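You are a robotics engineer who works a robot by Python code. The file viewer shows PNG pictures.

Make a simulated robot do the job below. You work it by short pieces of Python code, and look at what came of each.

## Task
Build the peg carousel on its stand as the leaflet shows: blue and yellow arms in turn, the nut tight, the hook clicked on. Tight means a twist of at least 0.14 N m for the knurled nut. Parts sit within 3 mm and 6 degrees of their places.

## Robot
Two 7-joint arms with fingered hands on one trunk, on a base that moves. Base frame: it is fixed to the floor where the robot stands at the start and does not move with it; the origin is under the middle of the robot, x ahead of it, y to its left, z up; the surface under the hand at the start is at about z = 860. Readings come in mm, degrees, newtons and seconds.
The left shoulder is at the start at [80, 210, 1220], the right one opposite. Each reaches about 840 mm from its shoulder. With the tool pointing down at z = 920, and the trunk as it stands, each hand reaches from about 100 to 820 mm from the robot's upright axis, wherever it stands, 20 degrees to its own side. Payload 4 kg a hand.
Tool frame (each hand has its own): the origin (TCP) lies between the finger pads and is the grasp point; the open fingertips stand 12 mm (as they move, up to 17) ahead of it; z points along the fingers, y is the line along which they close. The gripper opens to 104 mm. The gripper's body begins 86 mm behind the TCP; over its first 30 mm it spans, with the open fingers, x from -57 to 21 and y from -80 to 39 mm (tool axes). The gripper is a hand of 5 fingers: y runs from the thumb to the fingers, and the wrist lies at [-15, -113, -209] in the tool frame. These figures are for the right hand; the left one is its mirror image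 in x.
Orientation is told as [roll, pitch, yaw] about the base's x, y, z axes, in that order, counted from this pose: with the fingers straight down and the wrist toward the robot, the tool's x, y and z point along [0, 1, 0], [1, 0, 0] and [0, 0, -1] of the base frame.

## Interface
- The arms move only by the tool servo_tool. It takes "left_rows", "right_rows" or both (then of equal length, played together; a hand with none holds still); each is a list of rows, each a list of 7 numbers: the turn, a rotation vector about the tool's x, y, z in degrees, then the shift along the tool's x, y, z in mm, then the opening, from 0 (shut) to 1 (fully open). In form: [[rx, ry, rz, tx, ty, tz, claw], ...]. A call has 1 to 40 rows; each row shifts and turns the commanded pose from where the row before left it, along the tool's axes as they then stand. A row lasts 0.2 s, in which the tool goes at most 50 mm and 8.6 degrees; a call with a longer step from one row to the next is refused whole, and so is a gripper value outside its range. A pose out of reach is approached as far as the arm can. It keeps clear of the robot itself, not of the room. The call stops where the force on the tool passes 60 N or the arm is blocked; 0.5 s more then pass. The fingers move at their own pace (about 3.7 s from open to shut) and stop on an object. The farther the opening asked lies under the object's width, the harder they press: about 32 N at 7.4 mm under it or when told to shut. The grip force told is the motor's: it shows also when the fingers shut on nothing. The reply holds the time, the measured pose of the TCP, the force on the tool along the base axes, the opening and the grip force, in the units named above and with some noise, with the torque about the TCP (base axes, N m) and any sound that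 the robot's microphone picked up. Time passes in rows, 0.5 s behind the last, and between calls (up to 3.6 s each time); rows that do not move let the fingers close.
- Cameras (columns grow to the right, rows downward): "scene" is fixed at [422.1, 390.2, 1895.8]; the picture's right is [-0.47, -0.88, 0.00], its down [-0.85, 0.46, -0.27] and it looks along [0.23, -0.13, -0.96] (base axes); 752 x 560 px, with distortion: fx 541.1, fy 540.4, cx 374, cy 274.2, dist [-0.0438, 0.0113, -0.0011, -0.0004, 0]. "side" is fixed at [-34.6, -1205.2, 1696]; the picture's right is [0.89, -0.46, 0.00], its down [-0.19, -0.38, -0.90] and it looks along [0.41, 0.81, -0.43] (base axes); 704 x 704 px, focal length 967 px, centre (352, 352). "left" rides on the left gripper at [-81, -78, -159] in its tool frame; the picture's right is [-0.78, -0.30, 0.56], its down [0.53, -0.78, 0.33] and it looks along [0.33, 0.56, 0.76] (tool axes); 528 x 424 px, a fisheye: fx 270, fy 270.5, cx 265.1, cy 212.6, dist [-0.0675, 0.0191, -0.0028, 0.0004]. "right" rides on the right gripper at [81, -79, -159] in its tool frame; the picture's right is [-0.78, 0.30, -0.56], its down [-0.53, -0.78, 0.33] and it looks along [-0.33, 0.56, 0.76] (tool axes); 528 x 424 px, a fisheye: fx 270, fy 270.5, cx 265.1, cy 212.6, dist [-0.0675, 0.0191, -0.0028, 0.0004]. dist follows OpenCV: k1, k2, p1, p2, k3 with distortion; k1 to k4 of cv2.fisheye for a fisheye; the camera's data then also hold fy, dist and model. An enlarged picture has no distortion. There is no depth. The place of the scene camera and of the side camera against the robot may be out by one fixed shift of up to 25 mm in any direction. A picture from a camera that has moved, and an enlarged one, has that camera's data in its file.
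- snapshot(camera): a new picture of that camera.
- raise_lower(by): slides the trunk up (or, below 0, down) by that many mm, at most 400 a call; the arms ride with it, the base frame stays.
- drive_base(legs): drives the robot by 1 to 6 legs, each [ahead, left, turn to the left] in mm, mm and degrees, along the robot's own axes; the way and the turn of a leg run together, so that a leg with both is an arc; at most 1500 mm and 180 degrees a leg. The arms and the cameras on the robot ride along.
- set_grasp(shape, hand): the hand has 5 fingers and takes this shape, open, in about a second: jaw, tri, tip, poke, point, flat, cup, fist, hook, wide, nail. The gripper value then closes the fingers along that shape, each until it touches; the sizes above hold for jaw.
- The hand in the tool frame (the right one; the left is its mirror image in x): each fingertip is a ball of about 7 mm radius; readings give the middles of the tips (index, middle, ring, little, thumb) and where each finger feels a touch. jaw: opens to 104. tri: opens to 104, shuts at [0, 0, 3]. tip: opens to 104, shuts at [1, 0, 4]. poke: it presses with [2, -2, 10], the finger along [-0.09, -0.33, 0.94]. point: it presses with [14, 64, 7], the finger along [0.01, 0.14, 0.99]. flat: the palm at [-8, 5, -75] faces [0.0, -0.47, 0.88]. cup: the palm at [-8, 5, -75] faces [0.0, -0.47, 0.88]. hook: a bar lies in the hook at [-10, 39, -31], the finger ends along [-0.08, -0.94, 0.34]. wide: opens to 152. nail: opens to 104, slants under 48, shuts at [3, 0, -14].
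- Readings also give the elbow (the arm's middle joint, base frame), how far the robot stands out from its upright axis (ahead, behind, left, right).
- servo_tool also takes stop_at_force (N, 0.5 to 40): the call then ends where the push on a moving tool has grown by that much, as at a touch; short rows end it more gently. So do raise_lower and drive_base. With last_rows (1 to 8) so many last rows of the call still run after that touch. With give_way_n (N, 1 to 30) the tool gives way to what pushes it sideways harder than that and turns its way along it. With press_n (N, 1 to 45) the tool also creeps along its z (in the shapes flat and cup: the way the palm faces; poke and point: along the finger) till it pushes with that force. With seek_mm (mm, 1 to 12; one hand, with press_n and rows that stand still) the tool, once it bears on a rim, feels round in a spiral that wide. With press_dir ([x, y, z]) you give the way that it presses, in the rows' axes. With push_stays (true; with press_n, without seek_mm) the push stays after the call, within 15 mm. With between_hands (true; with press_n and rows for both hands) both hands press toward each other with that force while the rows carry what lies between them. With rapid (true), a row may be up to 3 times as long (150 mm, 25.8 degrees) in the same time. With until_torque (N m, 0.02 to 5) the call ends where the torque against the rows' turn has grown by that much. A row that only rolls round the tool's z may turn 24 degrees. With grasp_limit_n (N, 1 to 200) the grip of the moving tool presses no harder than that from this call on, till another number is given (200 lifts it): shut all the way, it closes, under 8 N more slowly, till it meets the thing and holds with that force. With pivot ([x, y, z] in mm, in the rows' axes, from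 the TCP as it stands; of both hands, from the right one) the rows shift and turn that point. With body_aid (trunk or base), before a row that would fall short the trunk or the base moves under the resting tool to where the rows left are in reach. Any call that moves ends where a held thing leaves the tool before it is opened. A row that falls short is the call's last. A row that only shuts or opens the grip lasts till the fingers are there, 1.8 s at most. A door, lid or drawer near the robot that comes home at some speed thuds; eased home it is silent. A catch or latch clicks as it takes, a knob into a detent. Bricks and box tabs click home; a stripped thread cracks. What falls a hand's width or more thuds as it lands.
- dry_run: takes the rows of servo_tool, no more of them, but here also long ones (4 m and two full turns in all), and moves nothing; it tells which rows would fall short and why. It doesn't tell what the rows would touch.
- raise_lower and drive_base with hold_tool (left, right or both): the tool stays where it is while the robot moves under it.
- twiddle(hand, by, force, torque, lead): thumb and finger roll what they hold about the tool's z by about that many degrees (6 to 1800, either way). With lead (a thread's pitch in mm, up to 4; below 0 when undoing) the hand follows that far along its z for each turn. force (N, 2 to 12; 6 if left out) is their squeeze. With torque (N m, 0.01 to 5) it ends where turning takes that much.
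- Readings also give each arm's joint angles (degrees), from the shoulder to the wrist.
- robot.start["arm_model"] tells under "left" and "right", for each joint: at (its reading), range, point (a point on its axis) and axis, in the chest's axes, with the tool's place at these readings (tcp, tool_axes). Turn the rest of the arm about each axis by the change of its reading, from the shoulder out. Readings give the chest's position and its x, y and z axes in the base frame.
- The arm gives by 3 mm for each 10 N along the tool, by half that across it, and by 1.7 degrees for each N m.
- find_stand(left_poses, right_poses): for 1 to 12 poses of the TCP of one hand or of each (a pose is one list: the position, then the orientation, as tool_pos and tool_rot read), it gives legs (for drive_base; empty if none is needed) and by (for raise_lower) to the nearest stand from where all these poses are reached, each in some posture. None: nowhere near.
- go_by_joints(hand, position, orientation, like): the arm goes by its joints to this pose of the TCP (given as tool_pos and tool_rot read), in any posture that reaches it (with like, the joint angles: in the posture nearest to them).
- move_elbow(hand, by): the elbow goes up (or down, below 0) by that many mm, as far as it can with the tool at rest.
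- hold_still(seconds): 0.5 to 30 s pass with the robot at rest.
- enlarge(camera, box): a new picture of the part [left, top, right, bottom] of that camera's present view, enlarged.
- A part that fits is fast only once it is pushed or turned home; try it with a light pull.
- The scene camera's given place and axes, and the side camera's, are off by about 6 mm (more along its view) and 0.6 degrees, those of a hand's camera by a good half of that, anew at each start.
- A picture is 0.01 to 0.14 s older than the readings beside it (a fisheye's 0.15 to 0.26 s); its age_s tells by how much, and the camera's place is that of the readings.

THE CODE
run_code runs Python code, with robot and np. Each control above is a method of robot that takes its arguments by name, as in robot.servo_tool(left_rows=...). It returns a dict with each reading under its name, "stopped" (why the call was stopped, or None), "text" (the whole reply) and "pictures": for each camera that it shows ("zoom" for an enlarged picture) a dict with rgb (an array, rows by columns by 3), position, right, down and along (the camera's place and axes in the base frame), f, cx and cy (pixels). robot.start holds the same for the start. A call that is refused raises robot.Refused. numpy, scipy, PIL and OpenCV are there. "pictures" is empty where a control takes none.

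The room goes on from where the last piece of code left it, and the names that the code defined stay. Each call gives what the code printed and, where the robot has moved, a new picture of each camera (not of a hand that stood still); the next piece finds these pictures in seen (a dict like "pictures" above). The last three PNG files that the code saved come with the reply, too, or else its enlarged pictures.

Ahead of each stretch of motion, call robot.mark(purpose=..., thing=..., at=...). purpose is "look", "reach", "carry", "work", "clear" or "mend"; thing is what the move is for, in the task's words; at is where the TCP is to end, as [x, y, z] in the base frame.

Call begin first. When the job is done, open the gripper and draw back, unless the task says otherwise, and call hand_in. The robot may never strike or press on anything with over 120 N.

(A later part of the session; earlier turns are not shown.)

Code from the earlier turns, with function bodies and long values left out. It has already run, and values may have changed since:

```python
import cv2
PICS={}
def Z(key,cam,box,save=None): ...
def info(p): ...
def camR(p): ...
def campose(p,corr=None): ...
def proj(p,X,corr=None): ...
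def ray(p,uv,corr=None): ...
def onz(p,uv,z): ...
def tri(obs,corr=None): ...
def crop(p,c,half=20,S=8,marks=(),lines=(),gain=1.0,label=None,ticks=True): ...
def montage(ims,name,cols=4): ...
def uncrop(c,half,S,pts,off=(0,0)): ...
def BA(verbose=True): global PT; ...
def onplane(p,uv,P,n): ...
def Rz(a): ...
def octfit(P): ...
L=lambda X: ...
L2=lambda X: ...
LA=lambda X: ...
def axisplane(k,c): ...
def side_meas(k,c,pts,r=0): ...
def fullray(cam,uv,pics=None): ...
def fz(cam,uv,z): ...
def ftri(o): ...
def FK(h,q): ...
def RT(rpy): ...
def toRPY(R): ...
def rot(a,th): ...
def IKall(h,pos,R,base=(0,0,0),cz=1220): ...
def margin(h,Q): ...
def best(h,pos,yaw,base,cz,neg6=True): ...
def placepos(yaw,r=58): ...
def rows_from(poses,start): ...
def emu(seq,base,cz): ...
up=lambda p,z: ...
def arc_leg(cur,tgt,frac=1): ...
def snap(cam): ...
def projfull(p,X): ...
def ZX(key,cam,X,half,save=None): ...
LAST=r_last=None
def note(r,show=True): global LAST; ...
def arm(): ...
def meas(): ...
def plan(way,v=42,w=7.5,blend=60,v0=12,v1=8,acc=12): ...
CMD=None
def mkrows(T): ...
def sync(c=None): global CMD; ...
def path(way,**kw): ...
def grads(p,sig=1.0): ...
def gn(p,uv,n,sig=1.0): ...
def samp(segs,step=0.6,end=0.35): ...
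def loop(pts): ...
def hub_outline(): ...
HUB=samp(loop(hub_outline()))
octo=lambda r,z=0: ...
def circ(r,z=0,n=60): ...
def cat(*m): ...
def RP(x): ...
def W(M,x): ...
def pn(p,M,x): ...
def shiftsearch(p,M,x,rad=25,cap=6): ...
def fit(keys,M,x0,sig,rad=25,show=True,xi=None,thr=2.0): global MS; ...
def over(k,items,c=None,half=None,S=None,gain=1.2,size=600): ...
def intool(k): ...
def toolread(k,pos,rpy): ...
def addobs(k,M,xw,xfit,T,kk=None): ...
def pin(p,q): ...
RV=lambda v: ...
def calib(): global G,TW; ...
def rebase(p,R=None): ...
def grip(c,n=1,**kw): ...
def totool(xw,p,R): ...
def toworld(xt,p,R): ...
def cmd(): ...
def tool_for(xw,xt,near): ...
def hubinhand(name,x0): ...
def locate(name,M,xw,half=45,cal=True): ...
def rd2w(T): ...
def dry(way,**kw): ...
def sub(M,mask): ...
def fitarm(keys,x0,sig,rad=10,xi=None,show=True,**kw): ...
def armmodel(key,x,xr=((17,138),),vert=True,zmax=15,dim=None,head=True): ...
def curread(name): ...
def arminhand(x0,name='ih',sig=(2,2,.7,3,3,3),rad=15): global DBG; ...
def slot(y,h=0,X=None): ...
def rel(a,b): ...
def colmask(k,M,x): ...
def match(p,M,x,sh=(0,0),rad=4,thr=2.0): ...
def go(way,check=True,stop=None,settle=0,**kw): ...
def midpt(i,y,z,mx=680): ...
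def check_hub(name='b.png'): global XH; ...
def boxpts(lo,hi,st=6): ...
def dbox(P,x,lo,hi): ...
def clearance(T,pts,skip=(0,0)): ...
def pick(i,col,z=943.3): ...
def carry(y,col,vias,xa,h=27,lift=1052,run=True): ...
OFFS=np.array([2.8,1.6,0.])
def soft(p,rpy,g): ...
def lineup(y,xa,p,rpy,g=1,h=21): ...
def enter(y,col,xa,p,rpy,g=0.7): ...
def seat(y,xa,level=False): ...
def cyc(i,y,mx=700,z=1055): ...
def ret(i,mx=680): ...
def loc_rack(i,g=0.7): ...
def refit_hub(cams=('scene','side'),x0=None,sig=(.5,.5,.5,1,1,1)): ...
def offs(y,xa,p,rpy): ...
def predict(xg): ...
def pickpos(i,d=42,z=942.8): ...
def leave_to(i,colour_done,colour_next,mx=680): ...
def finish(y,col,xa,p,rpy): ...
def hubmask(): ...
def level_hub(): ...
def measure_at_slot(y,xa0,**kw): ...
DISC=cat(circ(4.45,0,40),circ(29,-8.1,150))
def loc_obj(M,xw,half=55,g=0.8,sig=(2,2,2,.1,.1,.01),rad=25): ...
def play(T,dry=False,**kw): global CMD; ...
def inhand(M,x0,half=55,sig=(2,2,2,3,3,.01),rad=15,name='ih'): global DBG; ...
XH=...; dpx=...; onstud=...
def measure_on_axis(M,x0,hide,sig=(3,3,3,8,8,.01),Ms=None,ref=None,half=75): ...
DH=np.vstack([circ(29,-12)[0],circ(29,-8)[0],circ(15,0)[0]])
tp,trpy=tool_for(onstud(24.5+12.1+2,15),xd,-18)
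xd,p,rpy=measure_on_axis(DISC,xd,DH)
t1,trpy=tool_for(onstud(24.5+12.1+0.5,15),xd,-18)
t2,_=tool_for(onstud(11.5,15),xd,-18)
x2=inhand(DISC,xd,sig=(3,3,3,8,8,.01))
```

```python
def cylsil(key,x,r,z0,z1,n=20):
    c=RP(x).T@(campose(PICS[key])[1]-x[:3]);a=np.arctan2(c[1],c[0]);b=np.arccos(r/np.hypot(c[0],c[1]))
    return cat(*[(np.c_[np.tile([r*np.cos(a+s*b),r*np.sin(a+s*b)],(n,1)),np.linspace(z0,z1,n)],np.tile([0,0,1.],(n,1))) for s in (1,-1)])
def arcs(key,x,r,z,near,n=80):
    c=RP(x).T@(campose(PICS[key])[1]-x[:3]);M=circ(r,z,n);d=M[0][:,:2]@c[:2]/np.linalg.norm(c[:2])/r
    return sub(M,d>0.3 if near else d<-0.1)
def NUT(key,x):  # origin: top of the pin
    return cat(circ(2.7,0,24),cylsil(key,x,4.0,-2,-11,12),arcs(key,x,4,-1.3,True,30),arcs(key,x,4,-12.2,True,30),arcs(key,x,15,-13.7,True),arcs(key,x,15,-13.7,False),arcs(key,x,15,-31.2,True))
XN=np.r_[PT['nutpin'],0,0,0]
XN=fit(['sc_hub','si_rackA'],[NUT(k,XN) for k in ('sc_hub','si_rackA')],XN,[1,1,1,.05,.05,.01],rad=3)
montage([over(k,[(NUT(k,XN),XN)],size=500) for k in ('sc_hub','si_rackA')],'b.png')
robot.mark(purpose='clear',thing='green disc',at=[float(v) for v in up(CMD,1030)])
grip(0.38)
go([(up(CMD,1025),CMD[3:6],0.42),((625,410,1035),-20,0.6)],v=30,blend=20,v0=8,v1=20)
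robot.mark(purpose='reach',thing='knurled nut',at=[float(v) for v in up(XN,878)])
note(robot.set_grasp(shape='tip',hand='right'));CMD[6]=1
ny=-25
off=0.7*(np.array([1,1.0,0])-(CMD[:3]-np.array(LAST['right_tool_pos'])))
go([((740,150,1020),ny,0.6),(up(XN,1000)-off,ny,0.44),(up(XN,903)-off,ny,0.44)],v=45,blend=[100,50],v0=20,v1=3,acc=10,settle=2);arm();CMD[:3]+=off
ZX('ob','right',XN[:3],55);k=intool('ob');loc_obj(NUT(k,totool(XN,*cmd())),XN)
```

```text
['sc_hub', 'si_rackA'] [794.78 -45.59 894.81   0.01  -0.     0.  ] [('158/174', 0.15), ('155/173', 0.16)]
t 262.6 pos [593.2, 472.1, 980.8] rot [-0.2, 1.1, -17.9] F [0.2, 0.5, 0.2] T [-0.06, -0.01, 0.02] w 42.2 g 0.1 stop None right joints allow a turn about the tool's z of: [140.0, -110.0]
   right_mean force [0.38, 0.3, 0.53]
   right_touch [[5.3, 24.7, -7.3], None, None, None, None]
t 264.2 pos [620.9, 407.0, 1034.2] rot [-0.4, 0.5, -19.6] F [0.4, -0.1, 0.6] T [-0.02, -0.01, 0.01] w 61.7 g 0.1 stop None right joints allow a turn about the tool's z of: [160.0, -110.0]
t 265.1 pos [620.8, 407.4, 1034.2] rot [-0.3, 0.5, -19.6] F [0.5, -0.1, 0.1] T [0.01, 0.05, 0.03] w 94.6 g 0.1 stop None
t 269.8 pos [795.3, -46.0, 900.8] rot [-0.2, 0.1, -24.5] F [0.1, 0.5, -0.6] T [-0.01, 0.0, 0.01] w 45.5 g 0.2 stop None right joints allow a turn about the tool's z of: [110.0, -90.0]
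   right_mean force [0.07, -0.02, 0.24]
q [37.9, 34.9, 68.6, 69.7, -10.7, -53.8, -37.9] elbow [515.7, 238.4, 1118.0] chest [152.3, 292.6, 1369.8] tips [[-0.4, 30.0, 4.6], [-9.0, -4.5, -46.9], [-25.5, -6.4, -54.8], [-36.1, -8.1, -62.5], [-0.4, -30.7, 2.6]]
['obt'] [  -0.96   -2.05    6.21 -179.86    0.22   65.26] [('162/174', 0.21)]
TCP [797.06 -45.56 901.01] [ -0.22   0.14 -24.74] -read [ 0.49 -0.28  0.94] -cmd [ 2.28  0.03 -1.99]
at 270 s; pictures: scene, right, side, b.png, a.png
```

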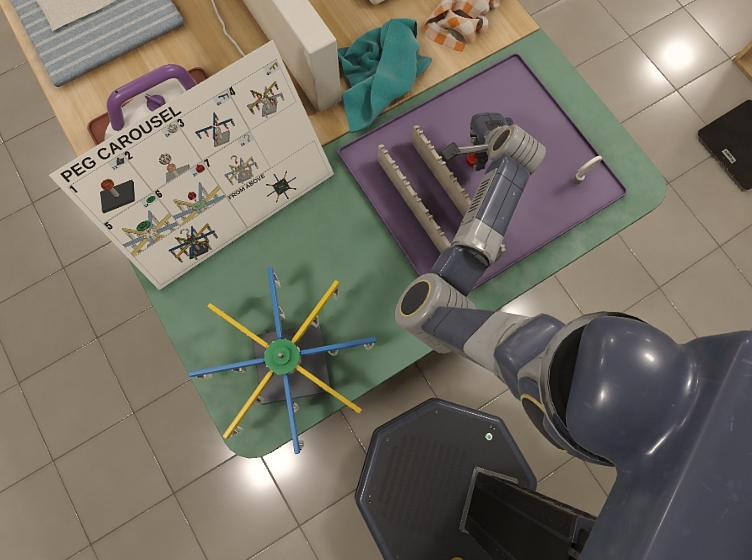

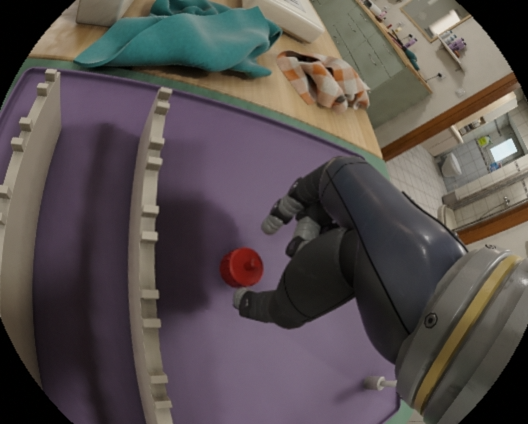

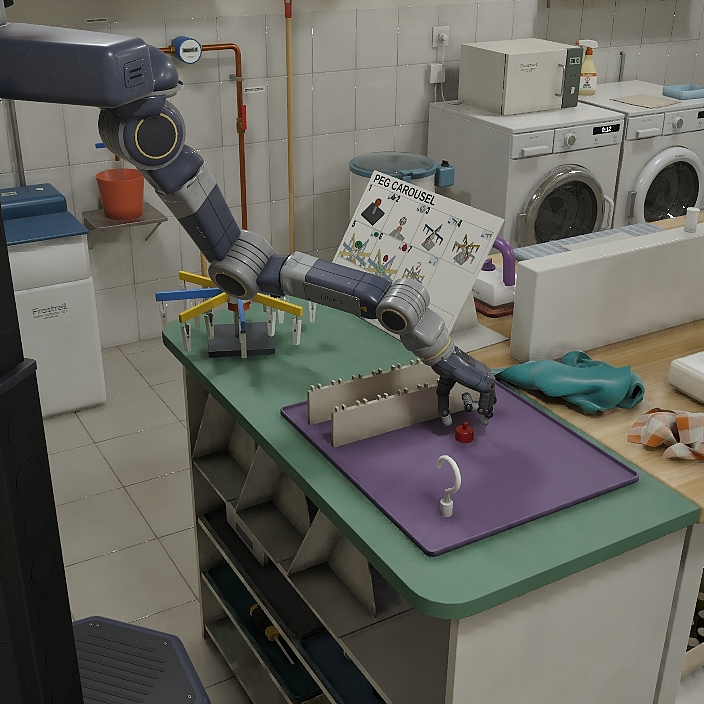

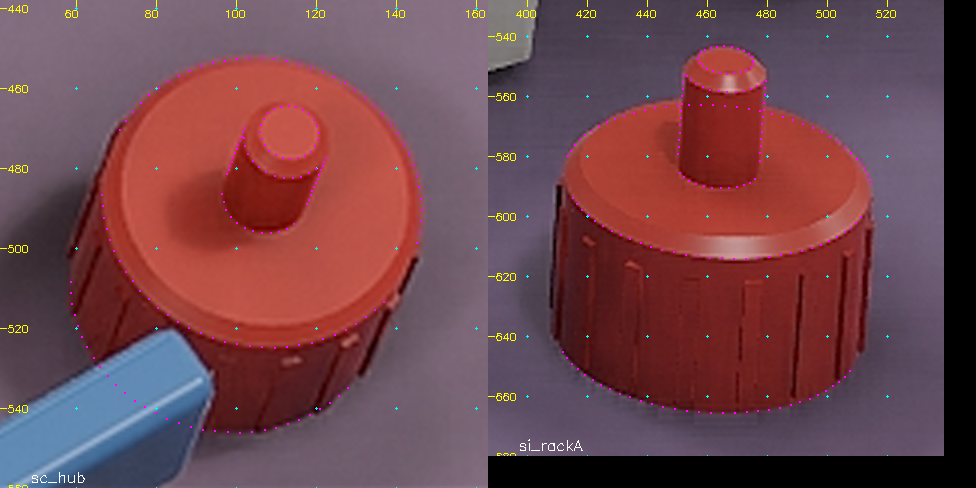

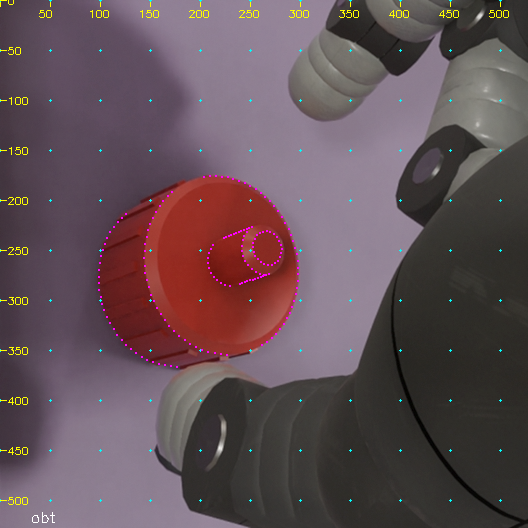

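```python
nc=XN[:3]-RT([0,0,ny])@[0,-0.2,0]
go([(up(nc,892),ny,0.42),(up(nc,878),ny,0.39)],v=6,v0=5,v1=1.5,acc=2.5,blend=4,stop=3,settle=1)
if not LAST['stopped']:
    grip(0,2,grasp_limit_n=8);arm()
    def nutinhand(x0,sig=(2,2,1.5,5,5,.01)):
        global DBG
        ZX('ih','right',toworld(x0,*cmd())[:3]-[0,0,15],50);k=intool('ih');x=fit(k,NUT(k,x0),x0,sig,rad=20);DBG=over(k,[(NUT(k,x),x)],c=(264,264),half=230);return x
    xn=nutinhand(totool(XN,*cmd()))
    robot.mark(purpose='carry',thing='knurled nut',at=[598,476,1020])
    go([(CMD[:3]+[0,0,16],CMD[3:6],0)],v=8,v0=8,v1=8,check=False);arm()
    xn=nutinhand(xn);montage([DBG],'a.png')
```

```text
t 271.5 pos [792.4, -44.7, 878.8] rot [0.2, 0.0, -25.0] F [0.8, -0.4, 0.4] T [0.0, 0.04, 0.01] w 40.0 g 0.0 stop None right joints allow a turn about the tool's z of: [110.0, -80.0]
t 273.2 pos [792.5, -44.7, 878.8] rot [0.2, 0.0, -25.0] F [-0.5, -0.3, 0.0] T [-0.03, 0.02, -0.02] w 24.4 g 7.7 stop None right joints allow a turn about the tool's z of: [110.0, -80.0]
   right_mean force [0.05, 0.12, 0.05]
   right_touch [[0.5, 13.7, 4.3], None, None, None, [0.8, -14.8, 3.2]]
q [38.2, 34.3, 70.2, 66.4, -9.7, -50.2, -39.1] elbow [513.8, 235.2, 1118.2] chest [152.3, 292.5, 1369.4] tips [[0.9, 17.5, 3.8], [-9.3, -4.7, -54.7], [-24.8, -6.8, -62.0], [-35.8, -7.0, -66.3], [-0.7, -18.9, 3.4]]
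['iht'] [  -1.33   -0.17  -16.97 -179.65    0.29   65.  ] [('152/174', 0.33)]
t 274.2 pos [793.1, -45.1, 893.7] rot [0.2, 0.0, -25.0] F [-0.5, 0.1, 0.3] T [0.02, -0.02, 0.0] w 24.5 g 8.3 stop None right joints allow a turn about the tool's z of: [110.0, -90.0]
   right_touch [[0.9, 13.4, 4.7], None, None, None, [0.9, -14.6, 2.7]]
q [37.4, 34.8, 69.9, 69.3, -10.4, -53.0, -38.2] elbow [515.1, 238.8, 1118.4] chest [152.3, 292.6, 1369.4] tips [[0.9, 17.5, 3.8], [-9.5, -2.7, -58.2], [-24.7, -4.7, -66.2], [-37.0, -5.2, -71.5], [-0.7, -18.9, 3.4]]
['iht'] [  -1.32   -0.14  -17.04 -179.7     0.31   65.  ] [('152/174', 0.32)]
at 274 s; pictures: scene, right, side, a.png
```

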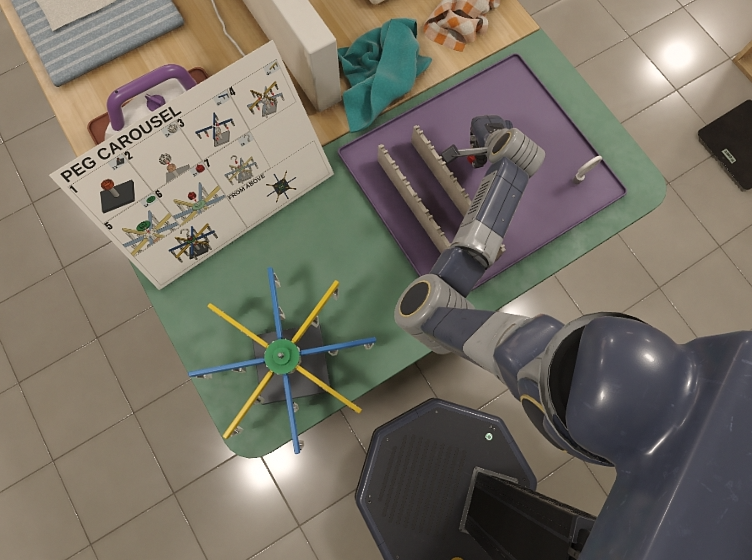

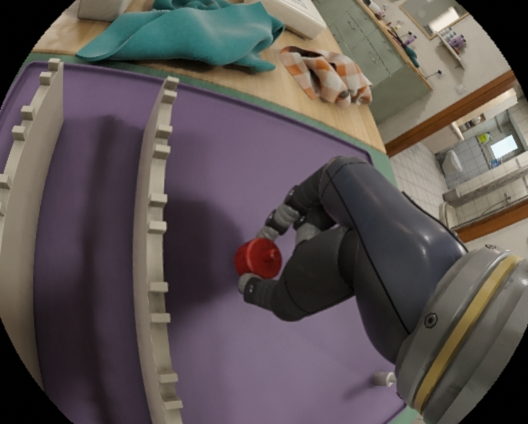

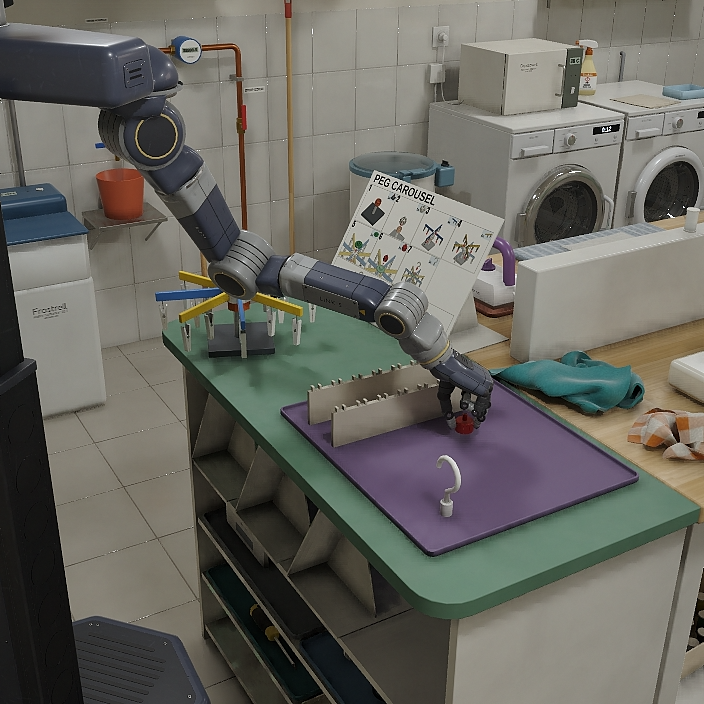

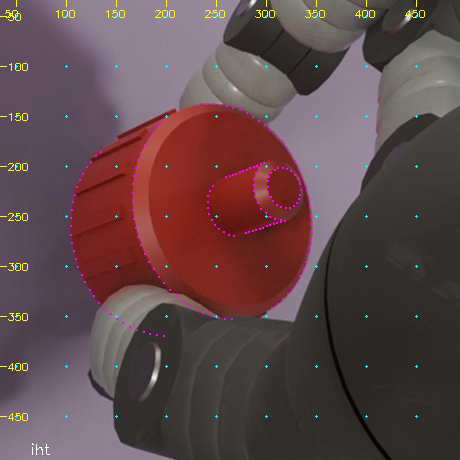

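```python
ZX('scene','scene',XH[:3],58)
DISC2=cat(circ(29,-8.1,150),circ(15,-1,70))
XD2=fit('scene',circ(29,-8.1,150),np.r_[XH[:2],995.0,0.1,0,0],[1,1,.02,.02,.02,.01],rad=6)
XS=fit('scene',circ(3.05,0,40),np.r_[XH[:2],1007.4,0,0,0],[1,1,.02,.02,.02,.01],rad=4)
montage([over('scene',[(DISC,XD2),(circ(3.05,0,40),XS)])],'b.png')
XH[:2]=XS[:2]
NY=-10
def onstud(h,yaw=0): return np.r_[XH[:3]+[0,0,h],0,0,yaw]
tp,trpy=tool_for(onstud(24.5+31.2+7,NY-ny),xn,NY);print(tp,trpy)
off=np.array([3.2,1.7,0])-(CMD[:3]-np.array(LAST['right_tool_pos']));off[2]=0
go([(up(CMD,1000),ny,0),((690,290,1045),-14,0),(up(tp,1048)-off,trpy,0),(tp-off,trpy,0)],v=40,blend=[45,100,16],v0=12,v1=3,acc=9,settle=4);arm();CMD[:3]+=off
NH=np.vstack([circ(16,-31.2)[0],circ(16,-13)[0],circ(4,0)[0]])
def measure_nut(xn): return measure_on_axis(NUT,xn,NH,sig=(2,2,1,5,5,.01),ref=(circ(29,-8.1,150),XD2))
xn,p,rpy=measure_nut(xn)
```

```text
['scene'] [597.55 475.6  995.     0.1    0.     0.  ] [('136/150', 0.19)]
['scene'] [ 598.06  475.69 1007.4    -0.      0.      0.  ] [('40/40', 0.28)]
[ 598.36  476.86 1028.54] [ -0.4    0.16 -10.  ]
t 280.0 pos [596.5, 475.1, 1028.7] rot [-0.2, 0.3, -10.0] F [0.5, 0.4, 0.2] T [-0.01, 0.0, -0.02] w 25.1 g 7.9 stop None right joints allow a turn about the tool's z of: [150.0, -120.0]
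   right_mean force [0.06, 0.13, -0.15]
   right_touch [[-0.4, 12.6, 4.5], None, None, None, [0.5, -15.2, 2.9]]
q [-77.1, 32.9, 74.0, 105.3, -60.0, -85.0, 42.8] elbow [256.4, 321.4, 1116.1] chest [152.3, 295.5, 1370.1] tips [[0.9, 17.5, 3.8], [-9.5, -2.7, -58.2], [-25.0, -3.8, -65.7], [-37.0, -5.2, -71.5], [1.2, -20.5, 3.7]]
['iht'] [  -1.03   -0.09  -16.81 -179.25    0.43   65.  ] [('144/174', 0.22)]
['iht'] [  -0.7    -0.33   35.45 -179.74    0.36   79.81] [('78/112', 0.44)]
TCP [ 598.23  476.33 1030.44] [ -0.22   0.33 -10.19] -read [-0.97 -0.51  1.78] -cmd [-0.14 -0.53  1.9 ]
HANDCAM rel hub [ 0.   -0.32 64.36] [ 0.14 -0.68]
['side'] [ 597.87  475.77 1048.05    0.86   -0.08   14.81] [('131/173', 0.3)]
SIDE rel hub [-0.19  0.08 65.15] [ 0.14 -0.85]
at 280 s; pictures: scene, right, side, b.png, a.png
```

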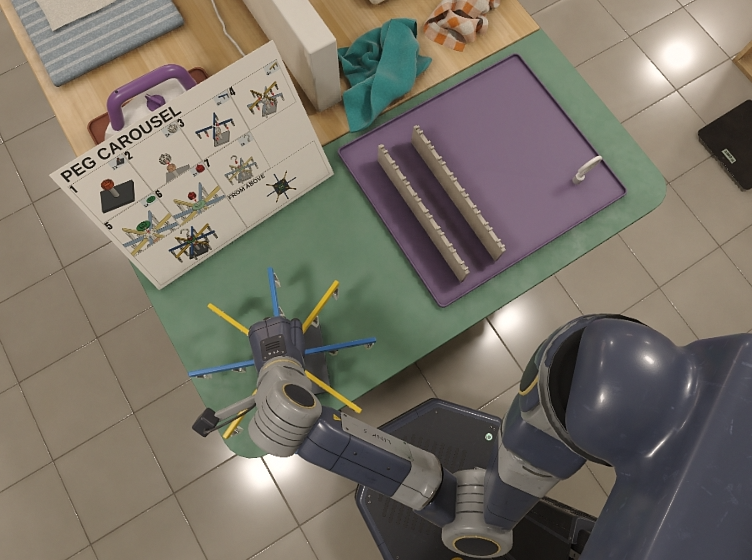

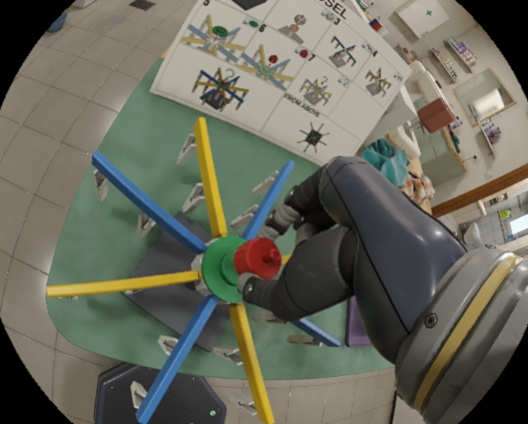

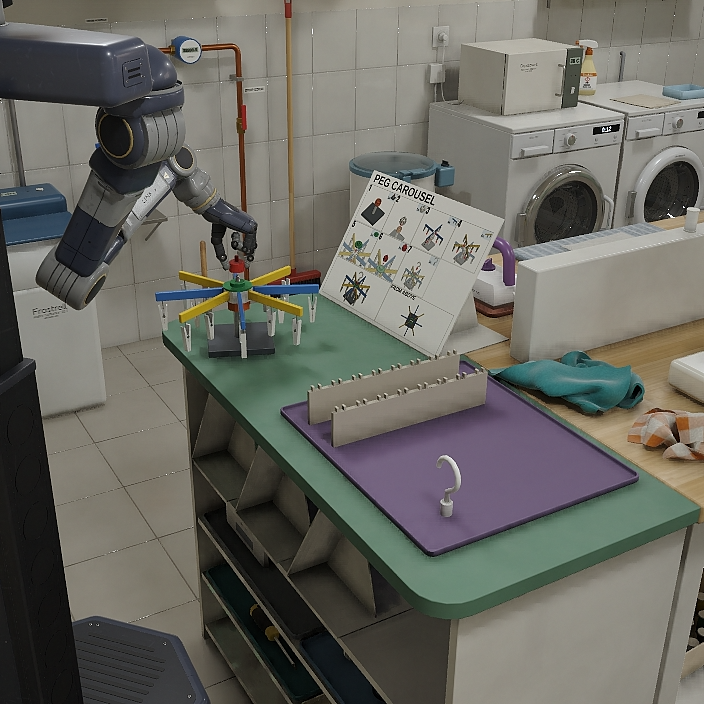

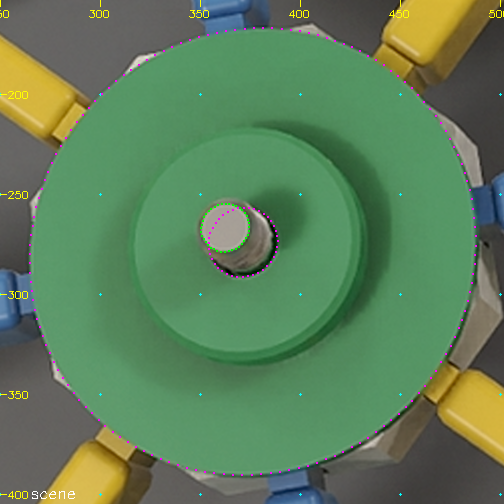

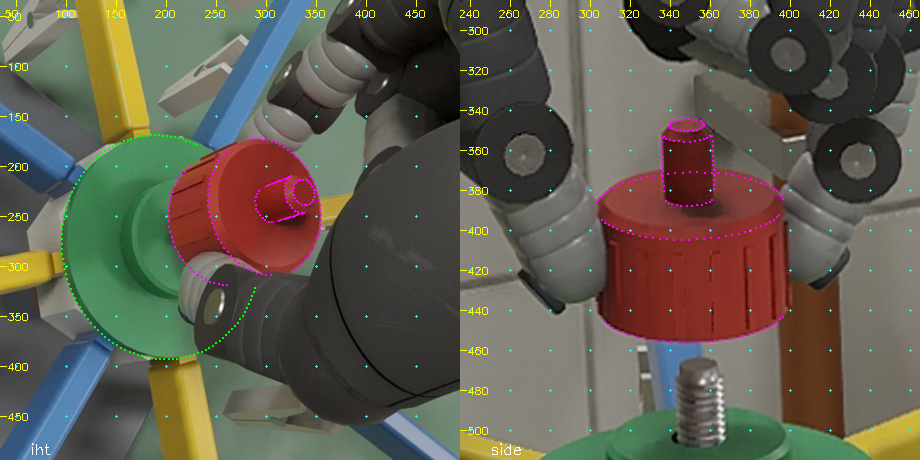

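```python
soft(p,rpy,0.7)
t1,trpy=tool_for(onstud(24.5+31.2+3,NY-ny),xn,NY);t2,_=tool_for(onstud(12.1+31.2+2,NY-ny),xn,NY)
robot.mark(purpose='work',thing='knurled nut',at=[float(v) for v in t2-[0,0,2]])
go([(t1,trpy,0),(t2,trpy,0)],v=1.6,v0=1.6,v1=1,acc=.3,blend=1,check=False,settle=1,stop=2.5);arm()
xn,p,rpy=measure_nut(xn)
```

```text
t 283.4 pos [595.5, 475.4, 1013.2] rot [-1.0, 0.0, -10.0] F [-1.1, 0.7, 2.1] T [0.01, -0.02, 0.01] w 25.0 g 8.3 stop stopped in row 14 (right hand): the force on the tool changed by as much as was asked; the commanded pose now lies on the row's line, as far along as the tool got right joints allow a turn about the tool's z of: [150.0, -130.0] stopped in row 14 (right hand): the force on the tool changed by as much as was asked; the commanded pose now lies on the row's line, as far along as the tool got
   right_touch [[-0.2, 13.0, 4.0], None, None, None, [0.8, -15.0, 2.9]]
q [-78.4, 30.8, 75.3, 103.2, -59.1, -83.8, 45.4] elbow [258.1, 311.6, 1110.4] chest [152.0, 295.6, 1370.1] tips [[0.9, 17.5, 3.8], [-9.5, -2.7, -58.2], [-25.0, -3.8, -65.7], [-37.0, -5.2, -71.5], [-0.4, -19.9, 2.5]]
['iht'] [  -1.28   -0.12  -17.34 -178.9     0.46   65.  ] [('147/174', 0.24)]
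['iht'] [  -0.66   -0.83   18.58 -178.99    0.12   79.86] [('81/113', 0.15)]
TCP [ 598.52  476.4  1013.56] [ -0.92  -0.05 -10.14] -read [-0.04 -0.2   0.83] -cmd [ 0.26 -0.05 -1.14]
HANDCAM rel hub [ 0.15 -0.25 48.02] [-0.04 -0.26]
['side'] [ 598.16  475.63 1031.35    0.54   -0.11   14.86] [('138/173', 0.27)]
SIDE rel hub [ 0.11 -0.06 48.45] [ 0.03 -0.55]
at 283 s; pictures: scene, right, side, a.png
```

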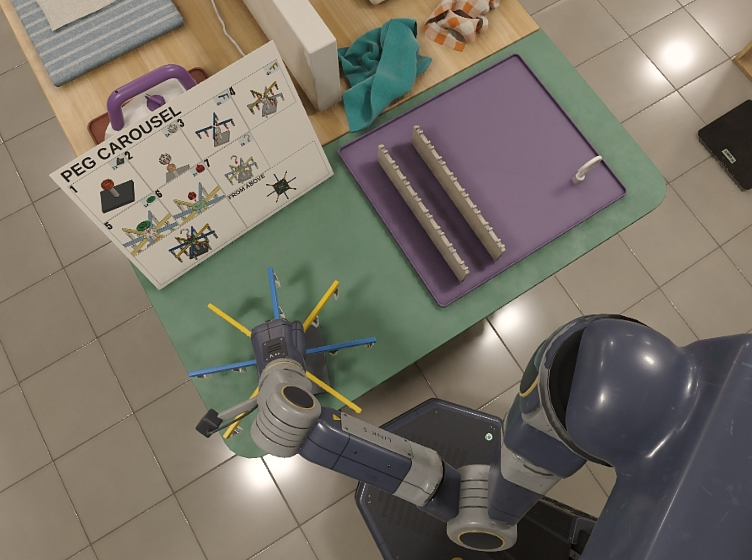

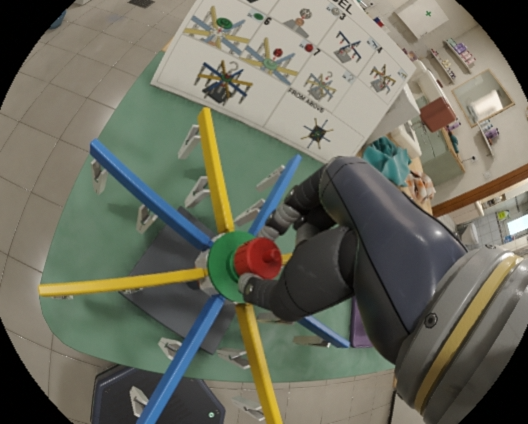

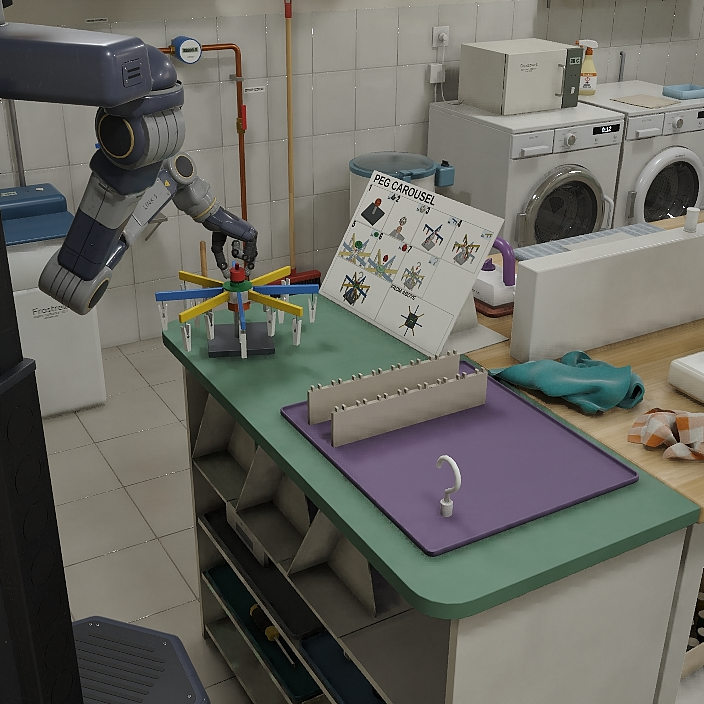

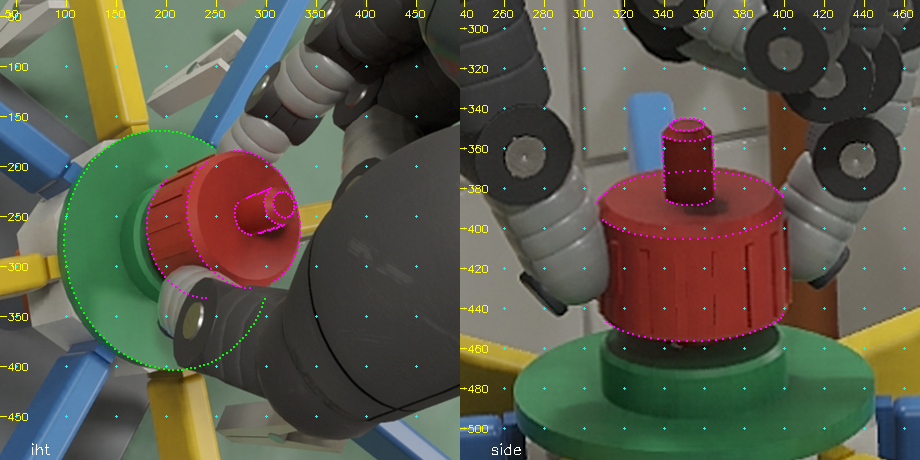

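```python
OFFN=CMD[:3]-np.array(LAST['right_tool_pos']);OFFN[2]=0.5
note(robot.twiddle(hand='right',by=360,lead=1.25,force=6));arm()
CMD[2]=LAST['right_tool_pos'][2]+OFFN[2];CMD[6]=LAST['right_grip_width']/104
def nut_height(h0):
    x0=onstud(h0);ZX('side','side',x0[:3],58);x=fit('side',NUT('side',x0),x0,[.4,.15,3,.5,.5,.01],rad=10);print('gap',x[2]-982.9-43.3)
    ZX('ih','right',x0[:3]-[0,0,15],55)
    montage([crop('ih',(264,264),230,1,ticks=False),over('side',[(NUT('side',x),x)],half=115,S=2)],'a.png');return x
x=nut_height(47)
```

```text
t 301.9 pos [594.5, 474.0, 1011.4] rot [-1.0, 0.0, -10.0] F [0.6, -0.9, -0.5] T [-0.01, -0.02, -0.02] w 31.2 g 0.2 stop None fingers rolled: 360.0 strokes: 9
q [-78.7, 30.6, 75.4, 103.3, -59.1, -83.8, 45.6] elbow [258.4, 310.7, 1109.7] chest [152.3, 295.6, 1370.1] tips [[6.8, 21.4, 4.7], [-8.9, -3.5, -51.5], [-26.0, -5.3, -60.2], [-36.1, -5.8, -66.2], [-6.6, -22.2, 3.0]]
['side'] [ 597.97  475.7  1029.88    0.2     0.02    0.  ] [('139/174', 0.25)]
gap 3.6820380135203123
at 302 s; pictures: scene, right, side, a.png
```

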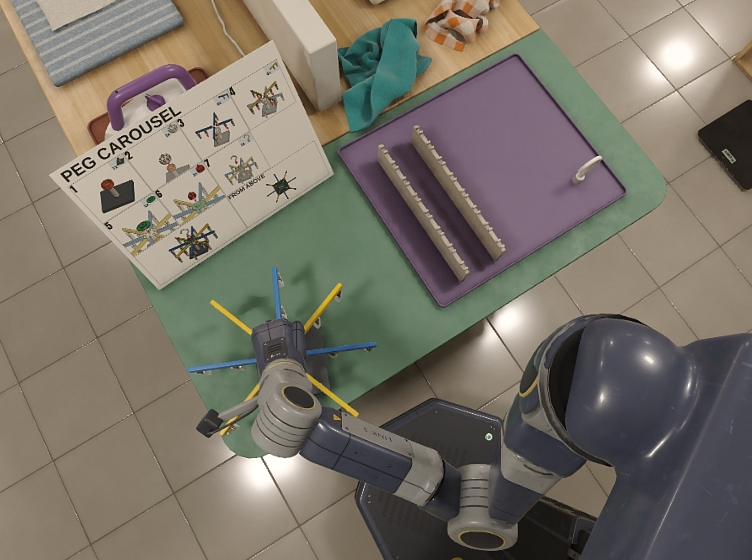

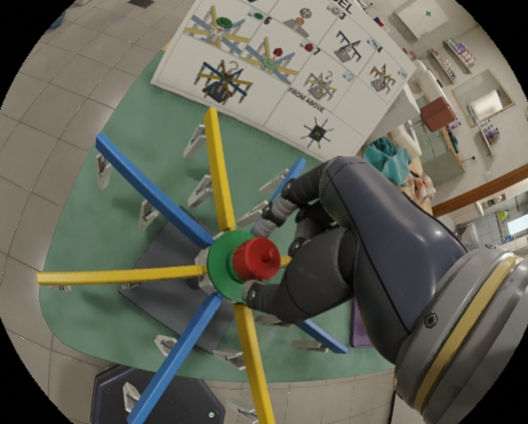

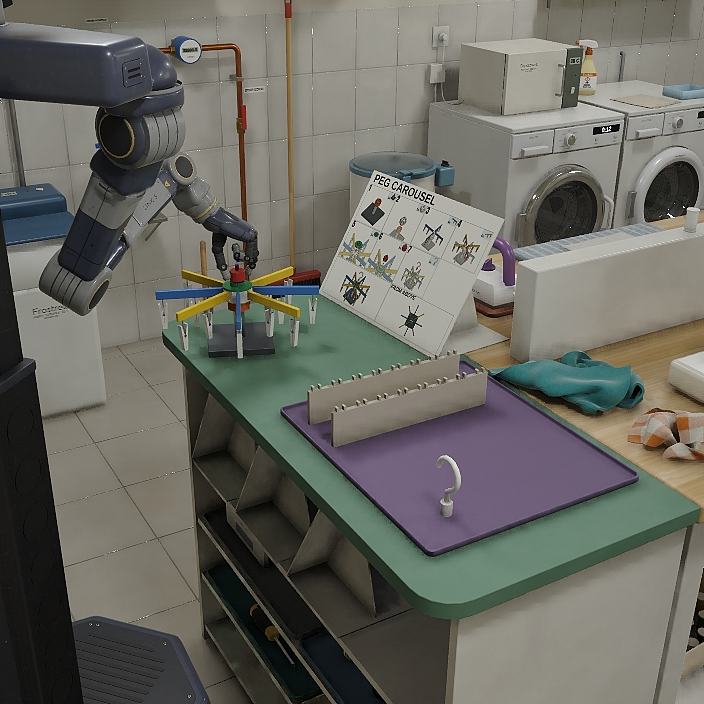

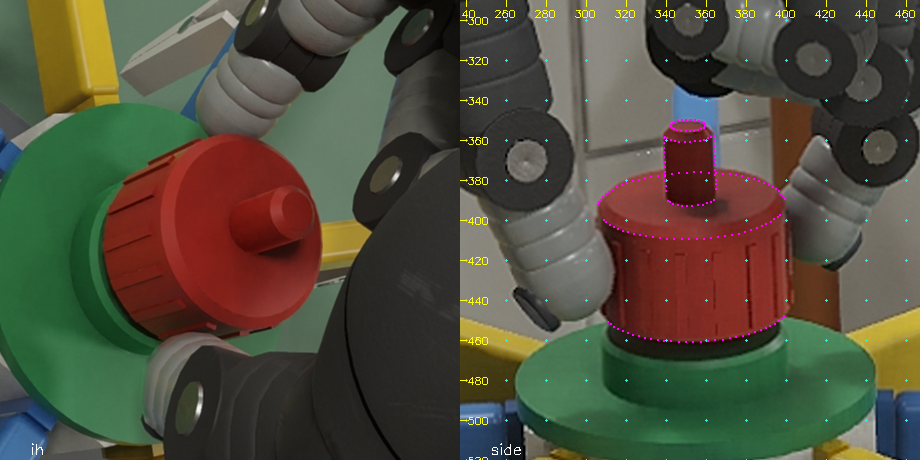

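```python
note(robot.twiddle(hand='right',by=1160,lead=1.25,force=6,torque=0.06));arm()
CMD[2]=LAST['right_tool_pos'][2]+OFFN[2];CMD[6]=LAST['right_grip_width']/104
x=nut_height(43.5)
```

```text
t 338.0 pos [594.1, 474.3, 1009.4] rot [-1.0, 0.0, -10.0] F [-0.6, -0.3, 0.8] T [-0.04, 0.03, 0.01] w 34.4 g 0.1 stop the twist at the wrist rose to the torque asked for fingers rolled: 722.0 strokes: 17 stopped: the twist at the wrist rose to the torque asked for
   right_mean force [-1.09, -0.31, 0.48]
q [-79.0, 30.3, 75.7, 103.0, -58.8, -83.5, 46.1] elbow [256.6, 312.4, 1109.4] chest [152.2, 295.2, 1370.1] tips [[-0.2, 25.0, 3.9], [-8.2, -2.8, -49.6], [-24.4, -6.9, -57.5], [-35.8, -7.1, -64.4], [0.6, -23.9, 3.3]]
['side'] [ 598.05  475.7  1026.52    0.14   -0.22   -0.  ] [('142/174', 0.24)]
gap 0.31746874537823544
at 338 s; pictures: scene, side, a.png
```

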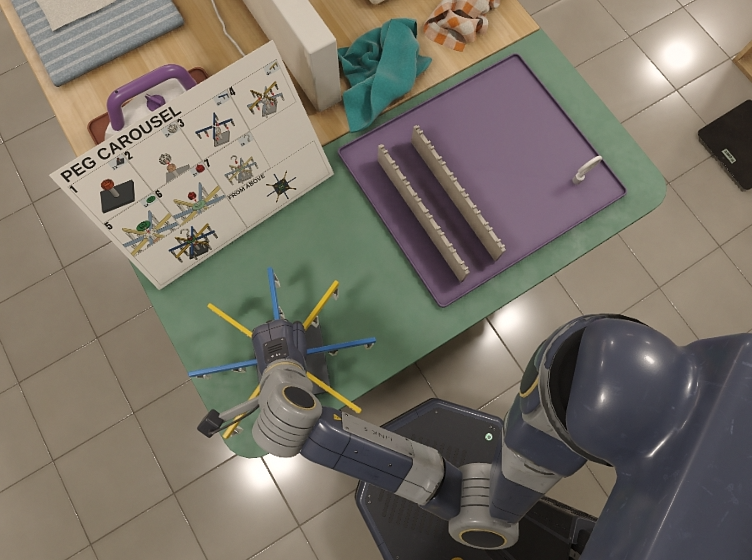

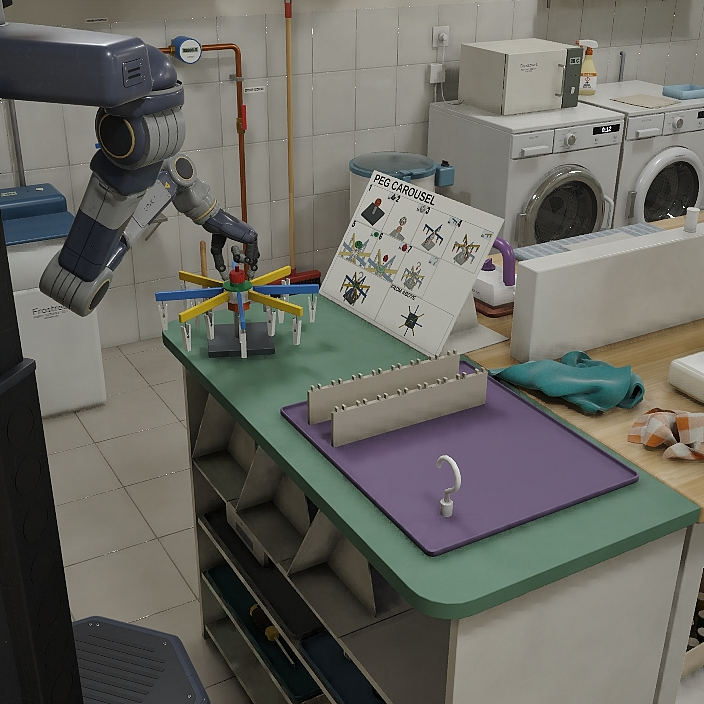

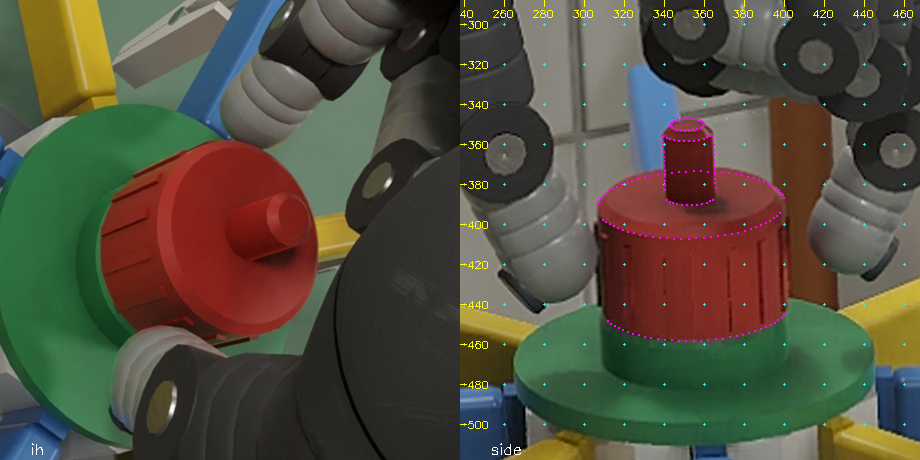

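```python
XN2=x.copy();XN2[5]=NY-ny
xn=nutinhand(totool(XN2,*cmd()),sig=(2,2,1,.3,.3,.01))
p,rpy=tool_for(XN2,xn,NY);print(p,rpy,CMD);CMD[:3]=p
ZX('st0','side',np.r_[XH[:2],876],58)
tgt=np.r_[XN2[:2]+Rz(NY)[:2,0]*0.4,1008.8]
go([(tgt,NY,CMD[6])],v=2,v0=2,v1=2,check=False)
grip(0,3,grasp_limit_n=17);arm()
def roll(deg,step,**kw):
    T=np.array([np.r_[CMD[:5],CMD[5]-step*(i+1),CMD[6]] for i in range(int(round(deg/step)))])
    y0=CMD[5]-LAST['right_tool_rot'][2];z=CMD[2];r=play(T,**kw);CMD[2]=z
    if r['stopped']: CMD[5]=r['right_tool_rot'][2]+y0
    return r
roll(60,2,until_torque=0.19);arm()
x=nut_height(43.5)
```

```text
['iht'] [  -1.02    0.07  -16.18 -179.09    0.57   65.  ] [('153/173', 0.29)]
[ 598.12  476.48 1010.32] [ -0.84  -0.01 -10.  ] [ 598.26  476.45 1009.9    -0.87    0.07  -10.      0.33]
t 338.7 pos [596.4, 473.1, 1007.1] rot [0.0, -0.3, -9.9] F [-0.3, -0.3, 0.4] T [0.01, -0.02, 0.03] w 35.2 g 0.0 stop None right joints allow a turn about the tool's z of: [150.0, -130.0]
t 340.4 pos [596.1, 473.4, 1006.9] rot [-0.1, -0.3, -9.9] F [-0.5, 0.0, -1.1] T [0.03, 0.03, 0.03] w 22.8 g 17.4 stop None right joints allow a turn about the tool's z of: [150.0, -130.0]
   right_mean force [-0.54, 0.24, 0.0]
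   right_touch [[-0.3, 14.2, 4.5], None, None, None, [1.2, -15.5, 3.4]]
q [-79.9, 29.3, 76.5, 103.4, -57.8, -82.9, 46.8] elbow [259.3, 304.4, 1105.7] chest [152.1, 295.5, 1370.1] tips [[1.0, 16.7, 3.6], [-8.1, -3.3, -55.3], [-24.3, -7.0, -62.8], [-35.7, -6.7, -69.3], [-0.3, -20.2, 2.7]]
t 342.7 pos [595.9, 473.6, 1006.9] rot [0.2, -0.1, -20.9] F [-1.3, -0.6, 0.4] T [0.02, 0.01, 0.2] w 22.0 g 16.5 stop stopped in row 7 (right hand): the torque grew by the amount asked; the commanded pose is now the measured one right joints allow a turn about the tool's z of: [140.0, -140.0] stopped in row 7 (right hand): the torque grew by the amount asked; the commanded pose is now the measured one
   right_touch [[0.4, 14.4, 4.1], None, None, None, [0.3, -16.2, 2.7]]
q [-76.3, 33.8, 74.5, 99.1, -65.3, -85.8, 56.4] elbow [257.3, 327.1, 1118.1] chest [152.0, 295.4, 1370.1] tips [[2.2, 17.8, 4.0], [-7.8, -2.9, -58.8], [-24.9, -3.2, -64.4], [-37.2, -4.6, -71.7], [-1.7, -20.5, 2.8]]
['side'] [ 598.26  475.68 1026.43    0.23    0.01    0.  ] [('132/174', 0.27)]
gap 0.2325836811879327
at 343 s; pictures: scene, right, side, a.png
```

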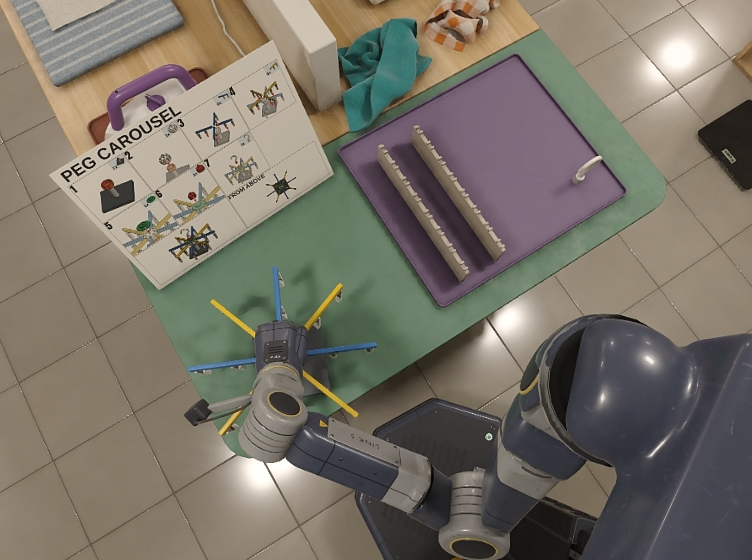

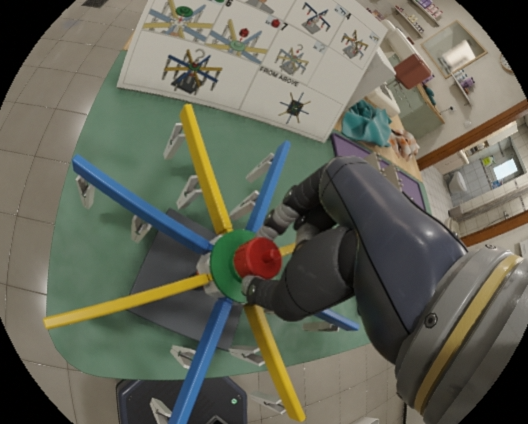

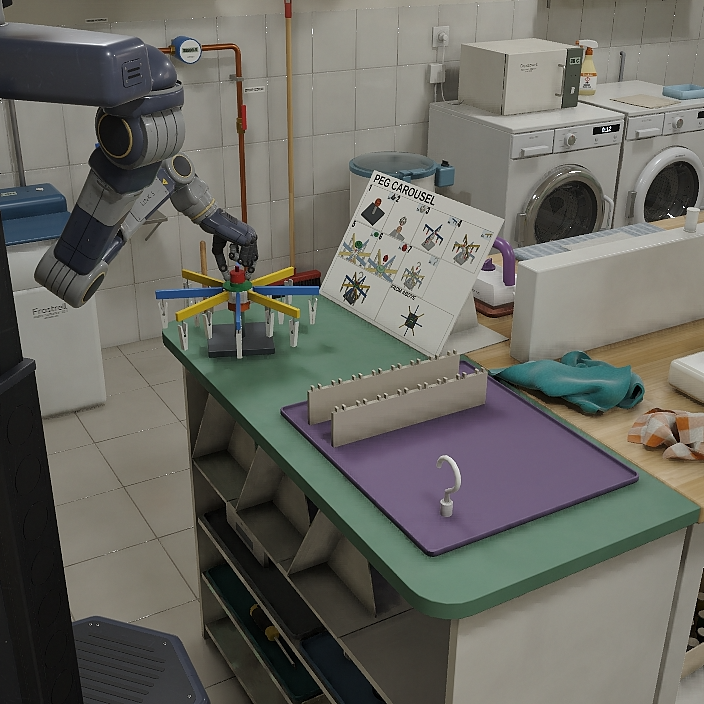

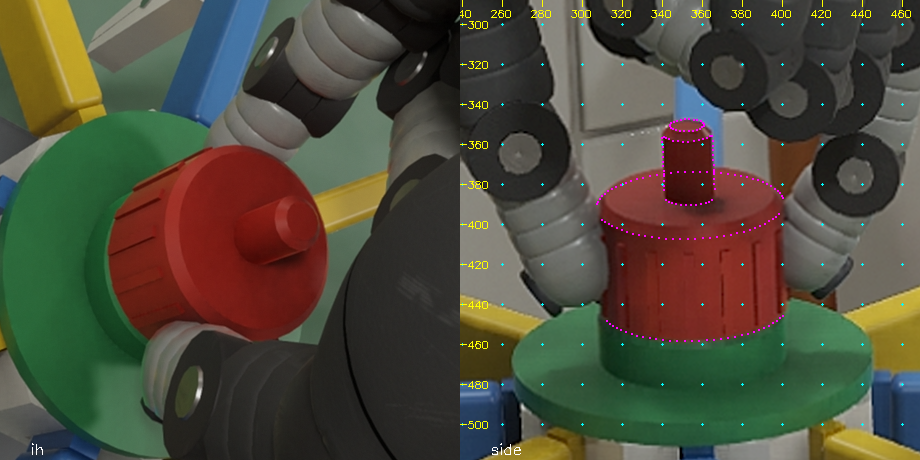

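```python
print([k for k in PICS.keys()][:40])
ZX('hk_si','side',[652.6,-214.5,912],45);ZX('hk_sc','scene',[652.6,-214.5,912],50)
from PIL import Image
Image.fromarray(PICS['hk_si']['rgb']).save('a.png');Image.fromarray(PICS['hk_sc']['rgb']).save('b.png')
```

```text
['r0a', 'r0b', 'l0a', 'sc_rackA', 'sc_rackB', 'sc_hub', 'sc_stand', 'si_rackB', 'si_rackA', 'si_hub', 'si_stand', 'si_hook', 'l0b', 'l0c', 'r0c', 'sc_hook', 'r0h', 'l0h', 'r1', 'r2', 'si2', 'r2f', 'r3', 'r3t', 'si3', 'r4', 'r4t', 'si4', 'r4b', 'sc5', 'si5', 'r5', 'r5t', 'r5c', 'r5ct', 'r6', 'r6t', 'r7', 'r7t', 'r8']
at 343 s; pictures: a.png, b.png
```

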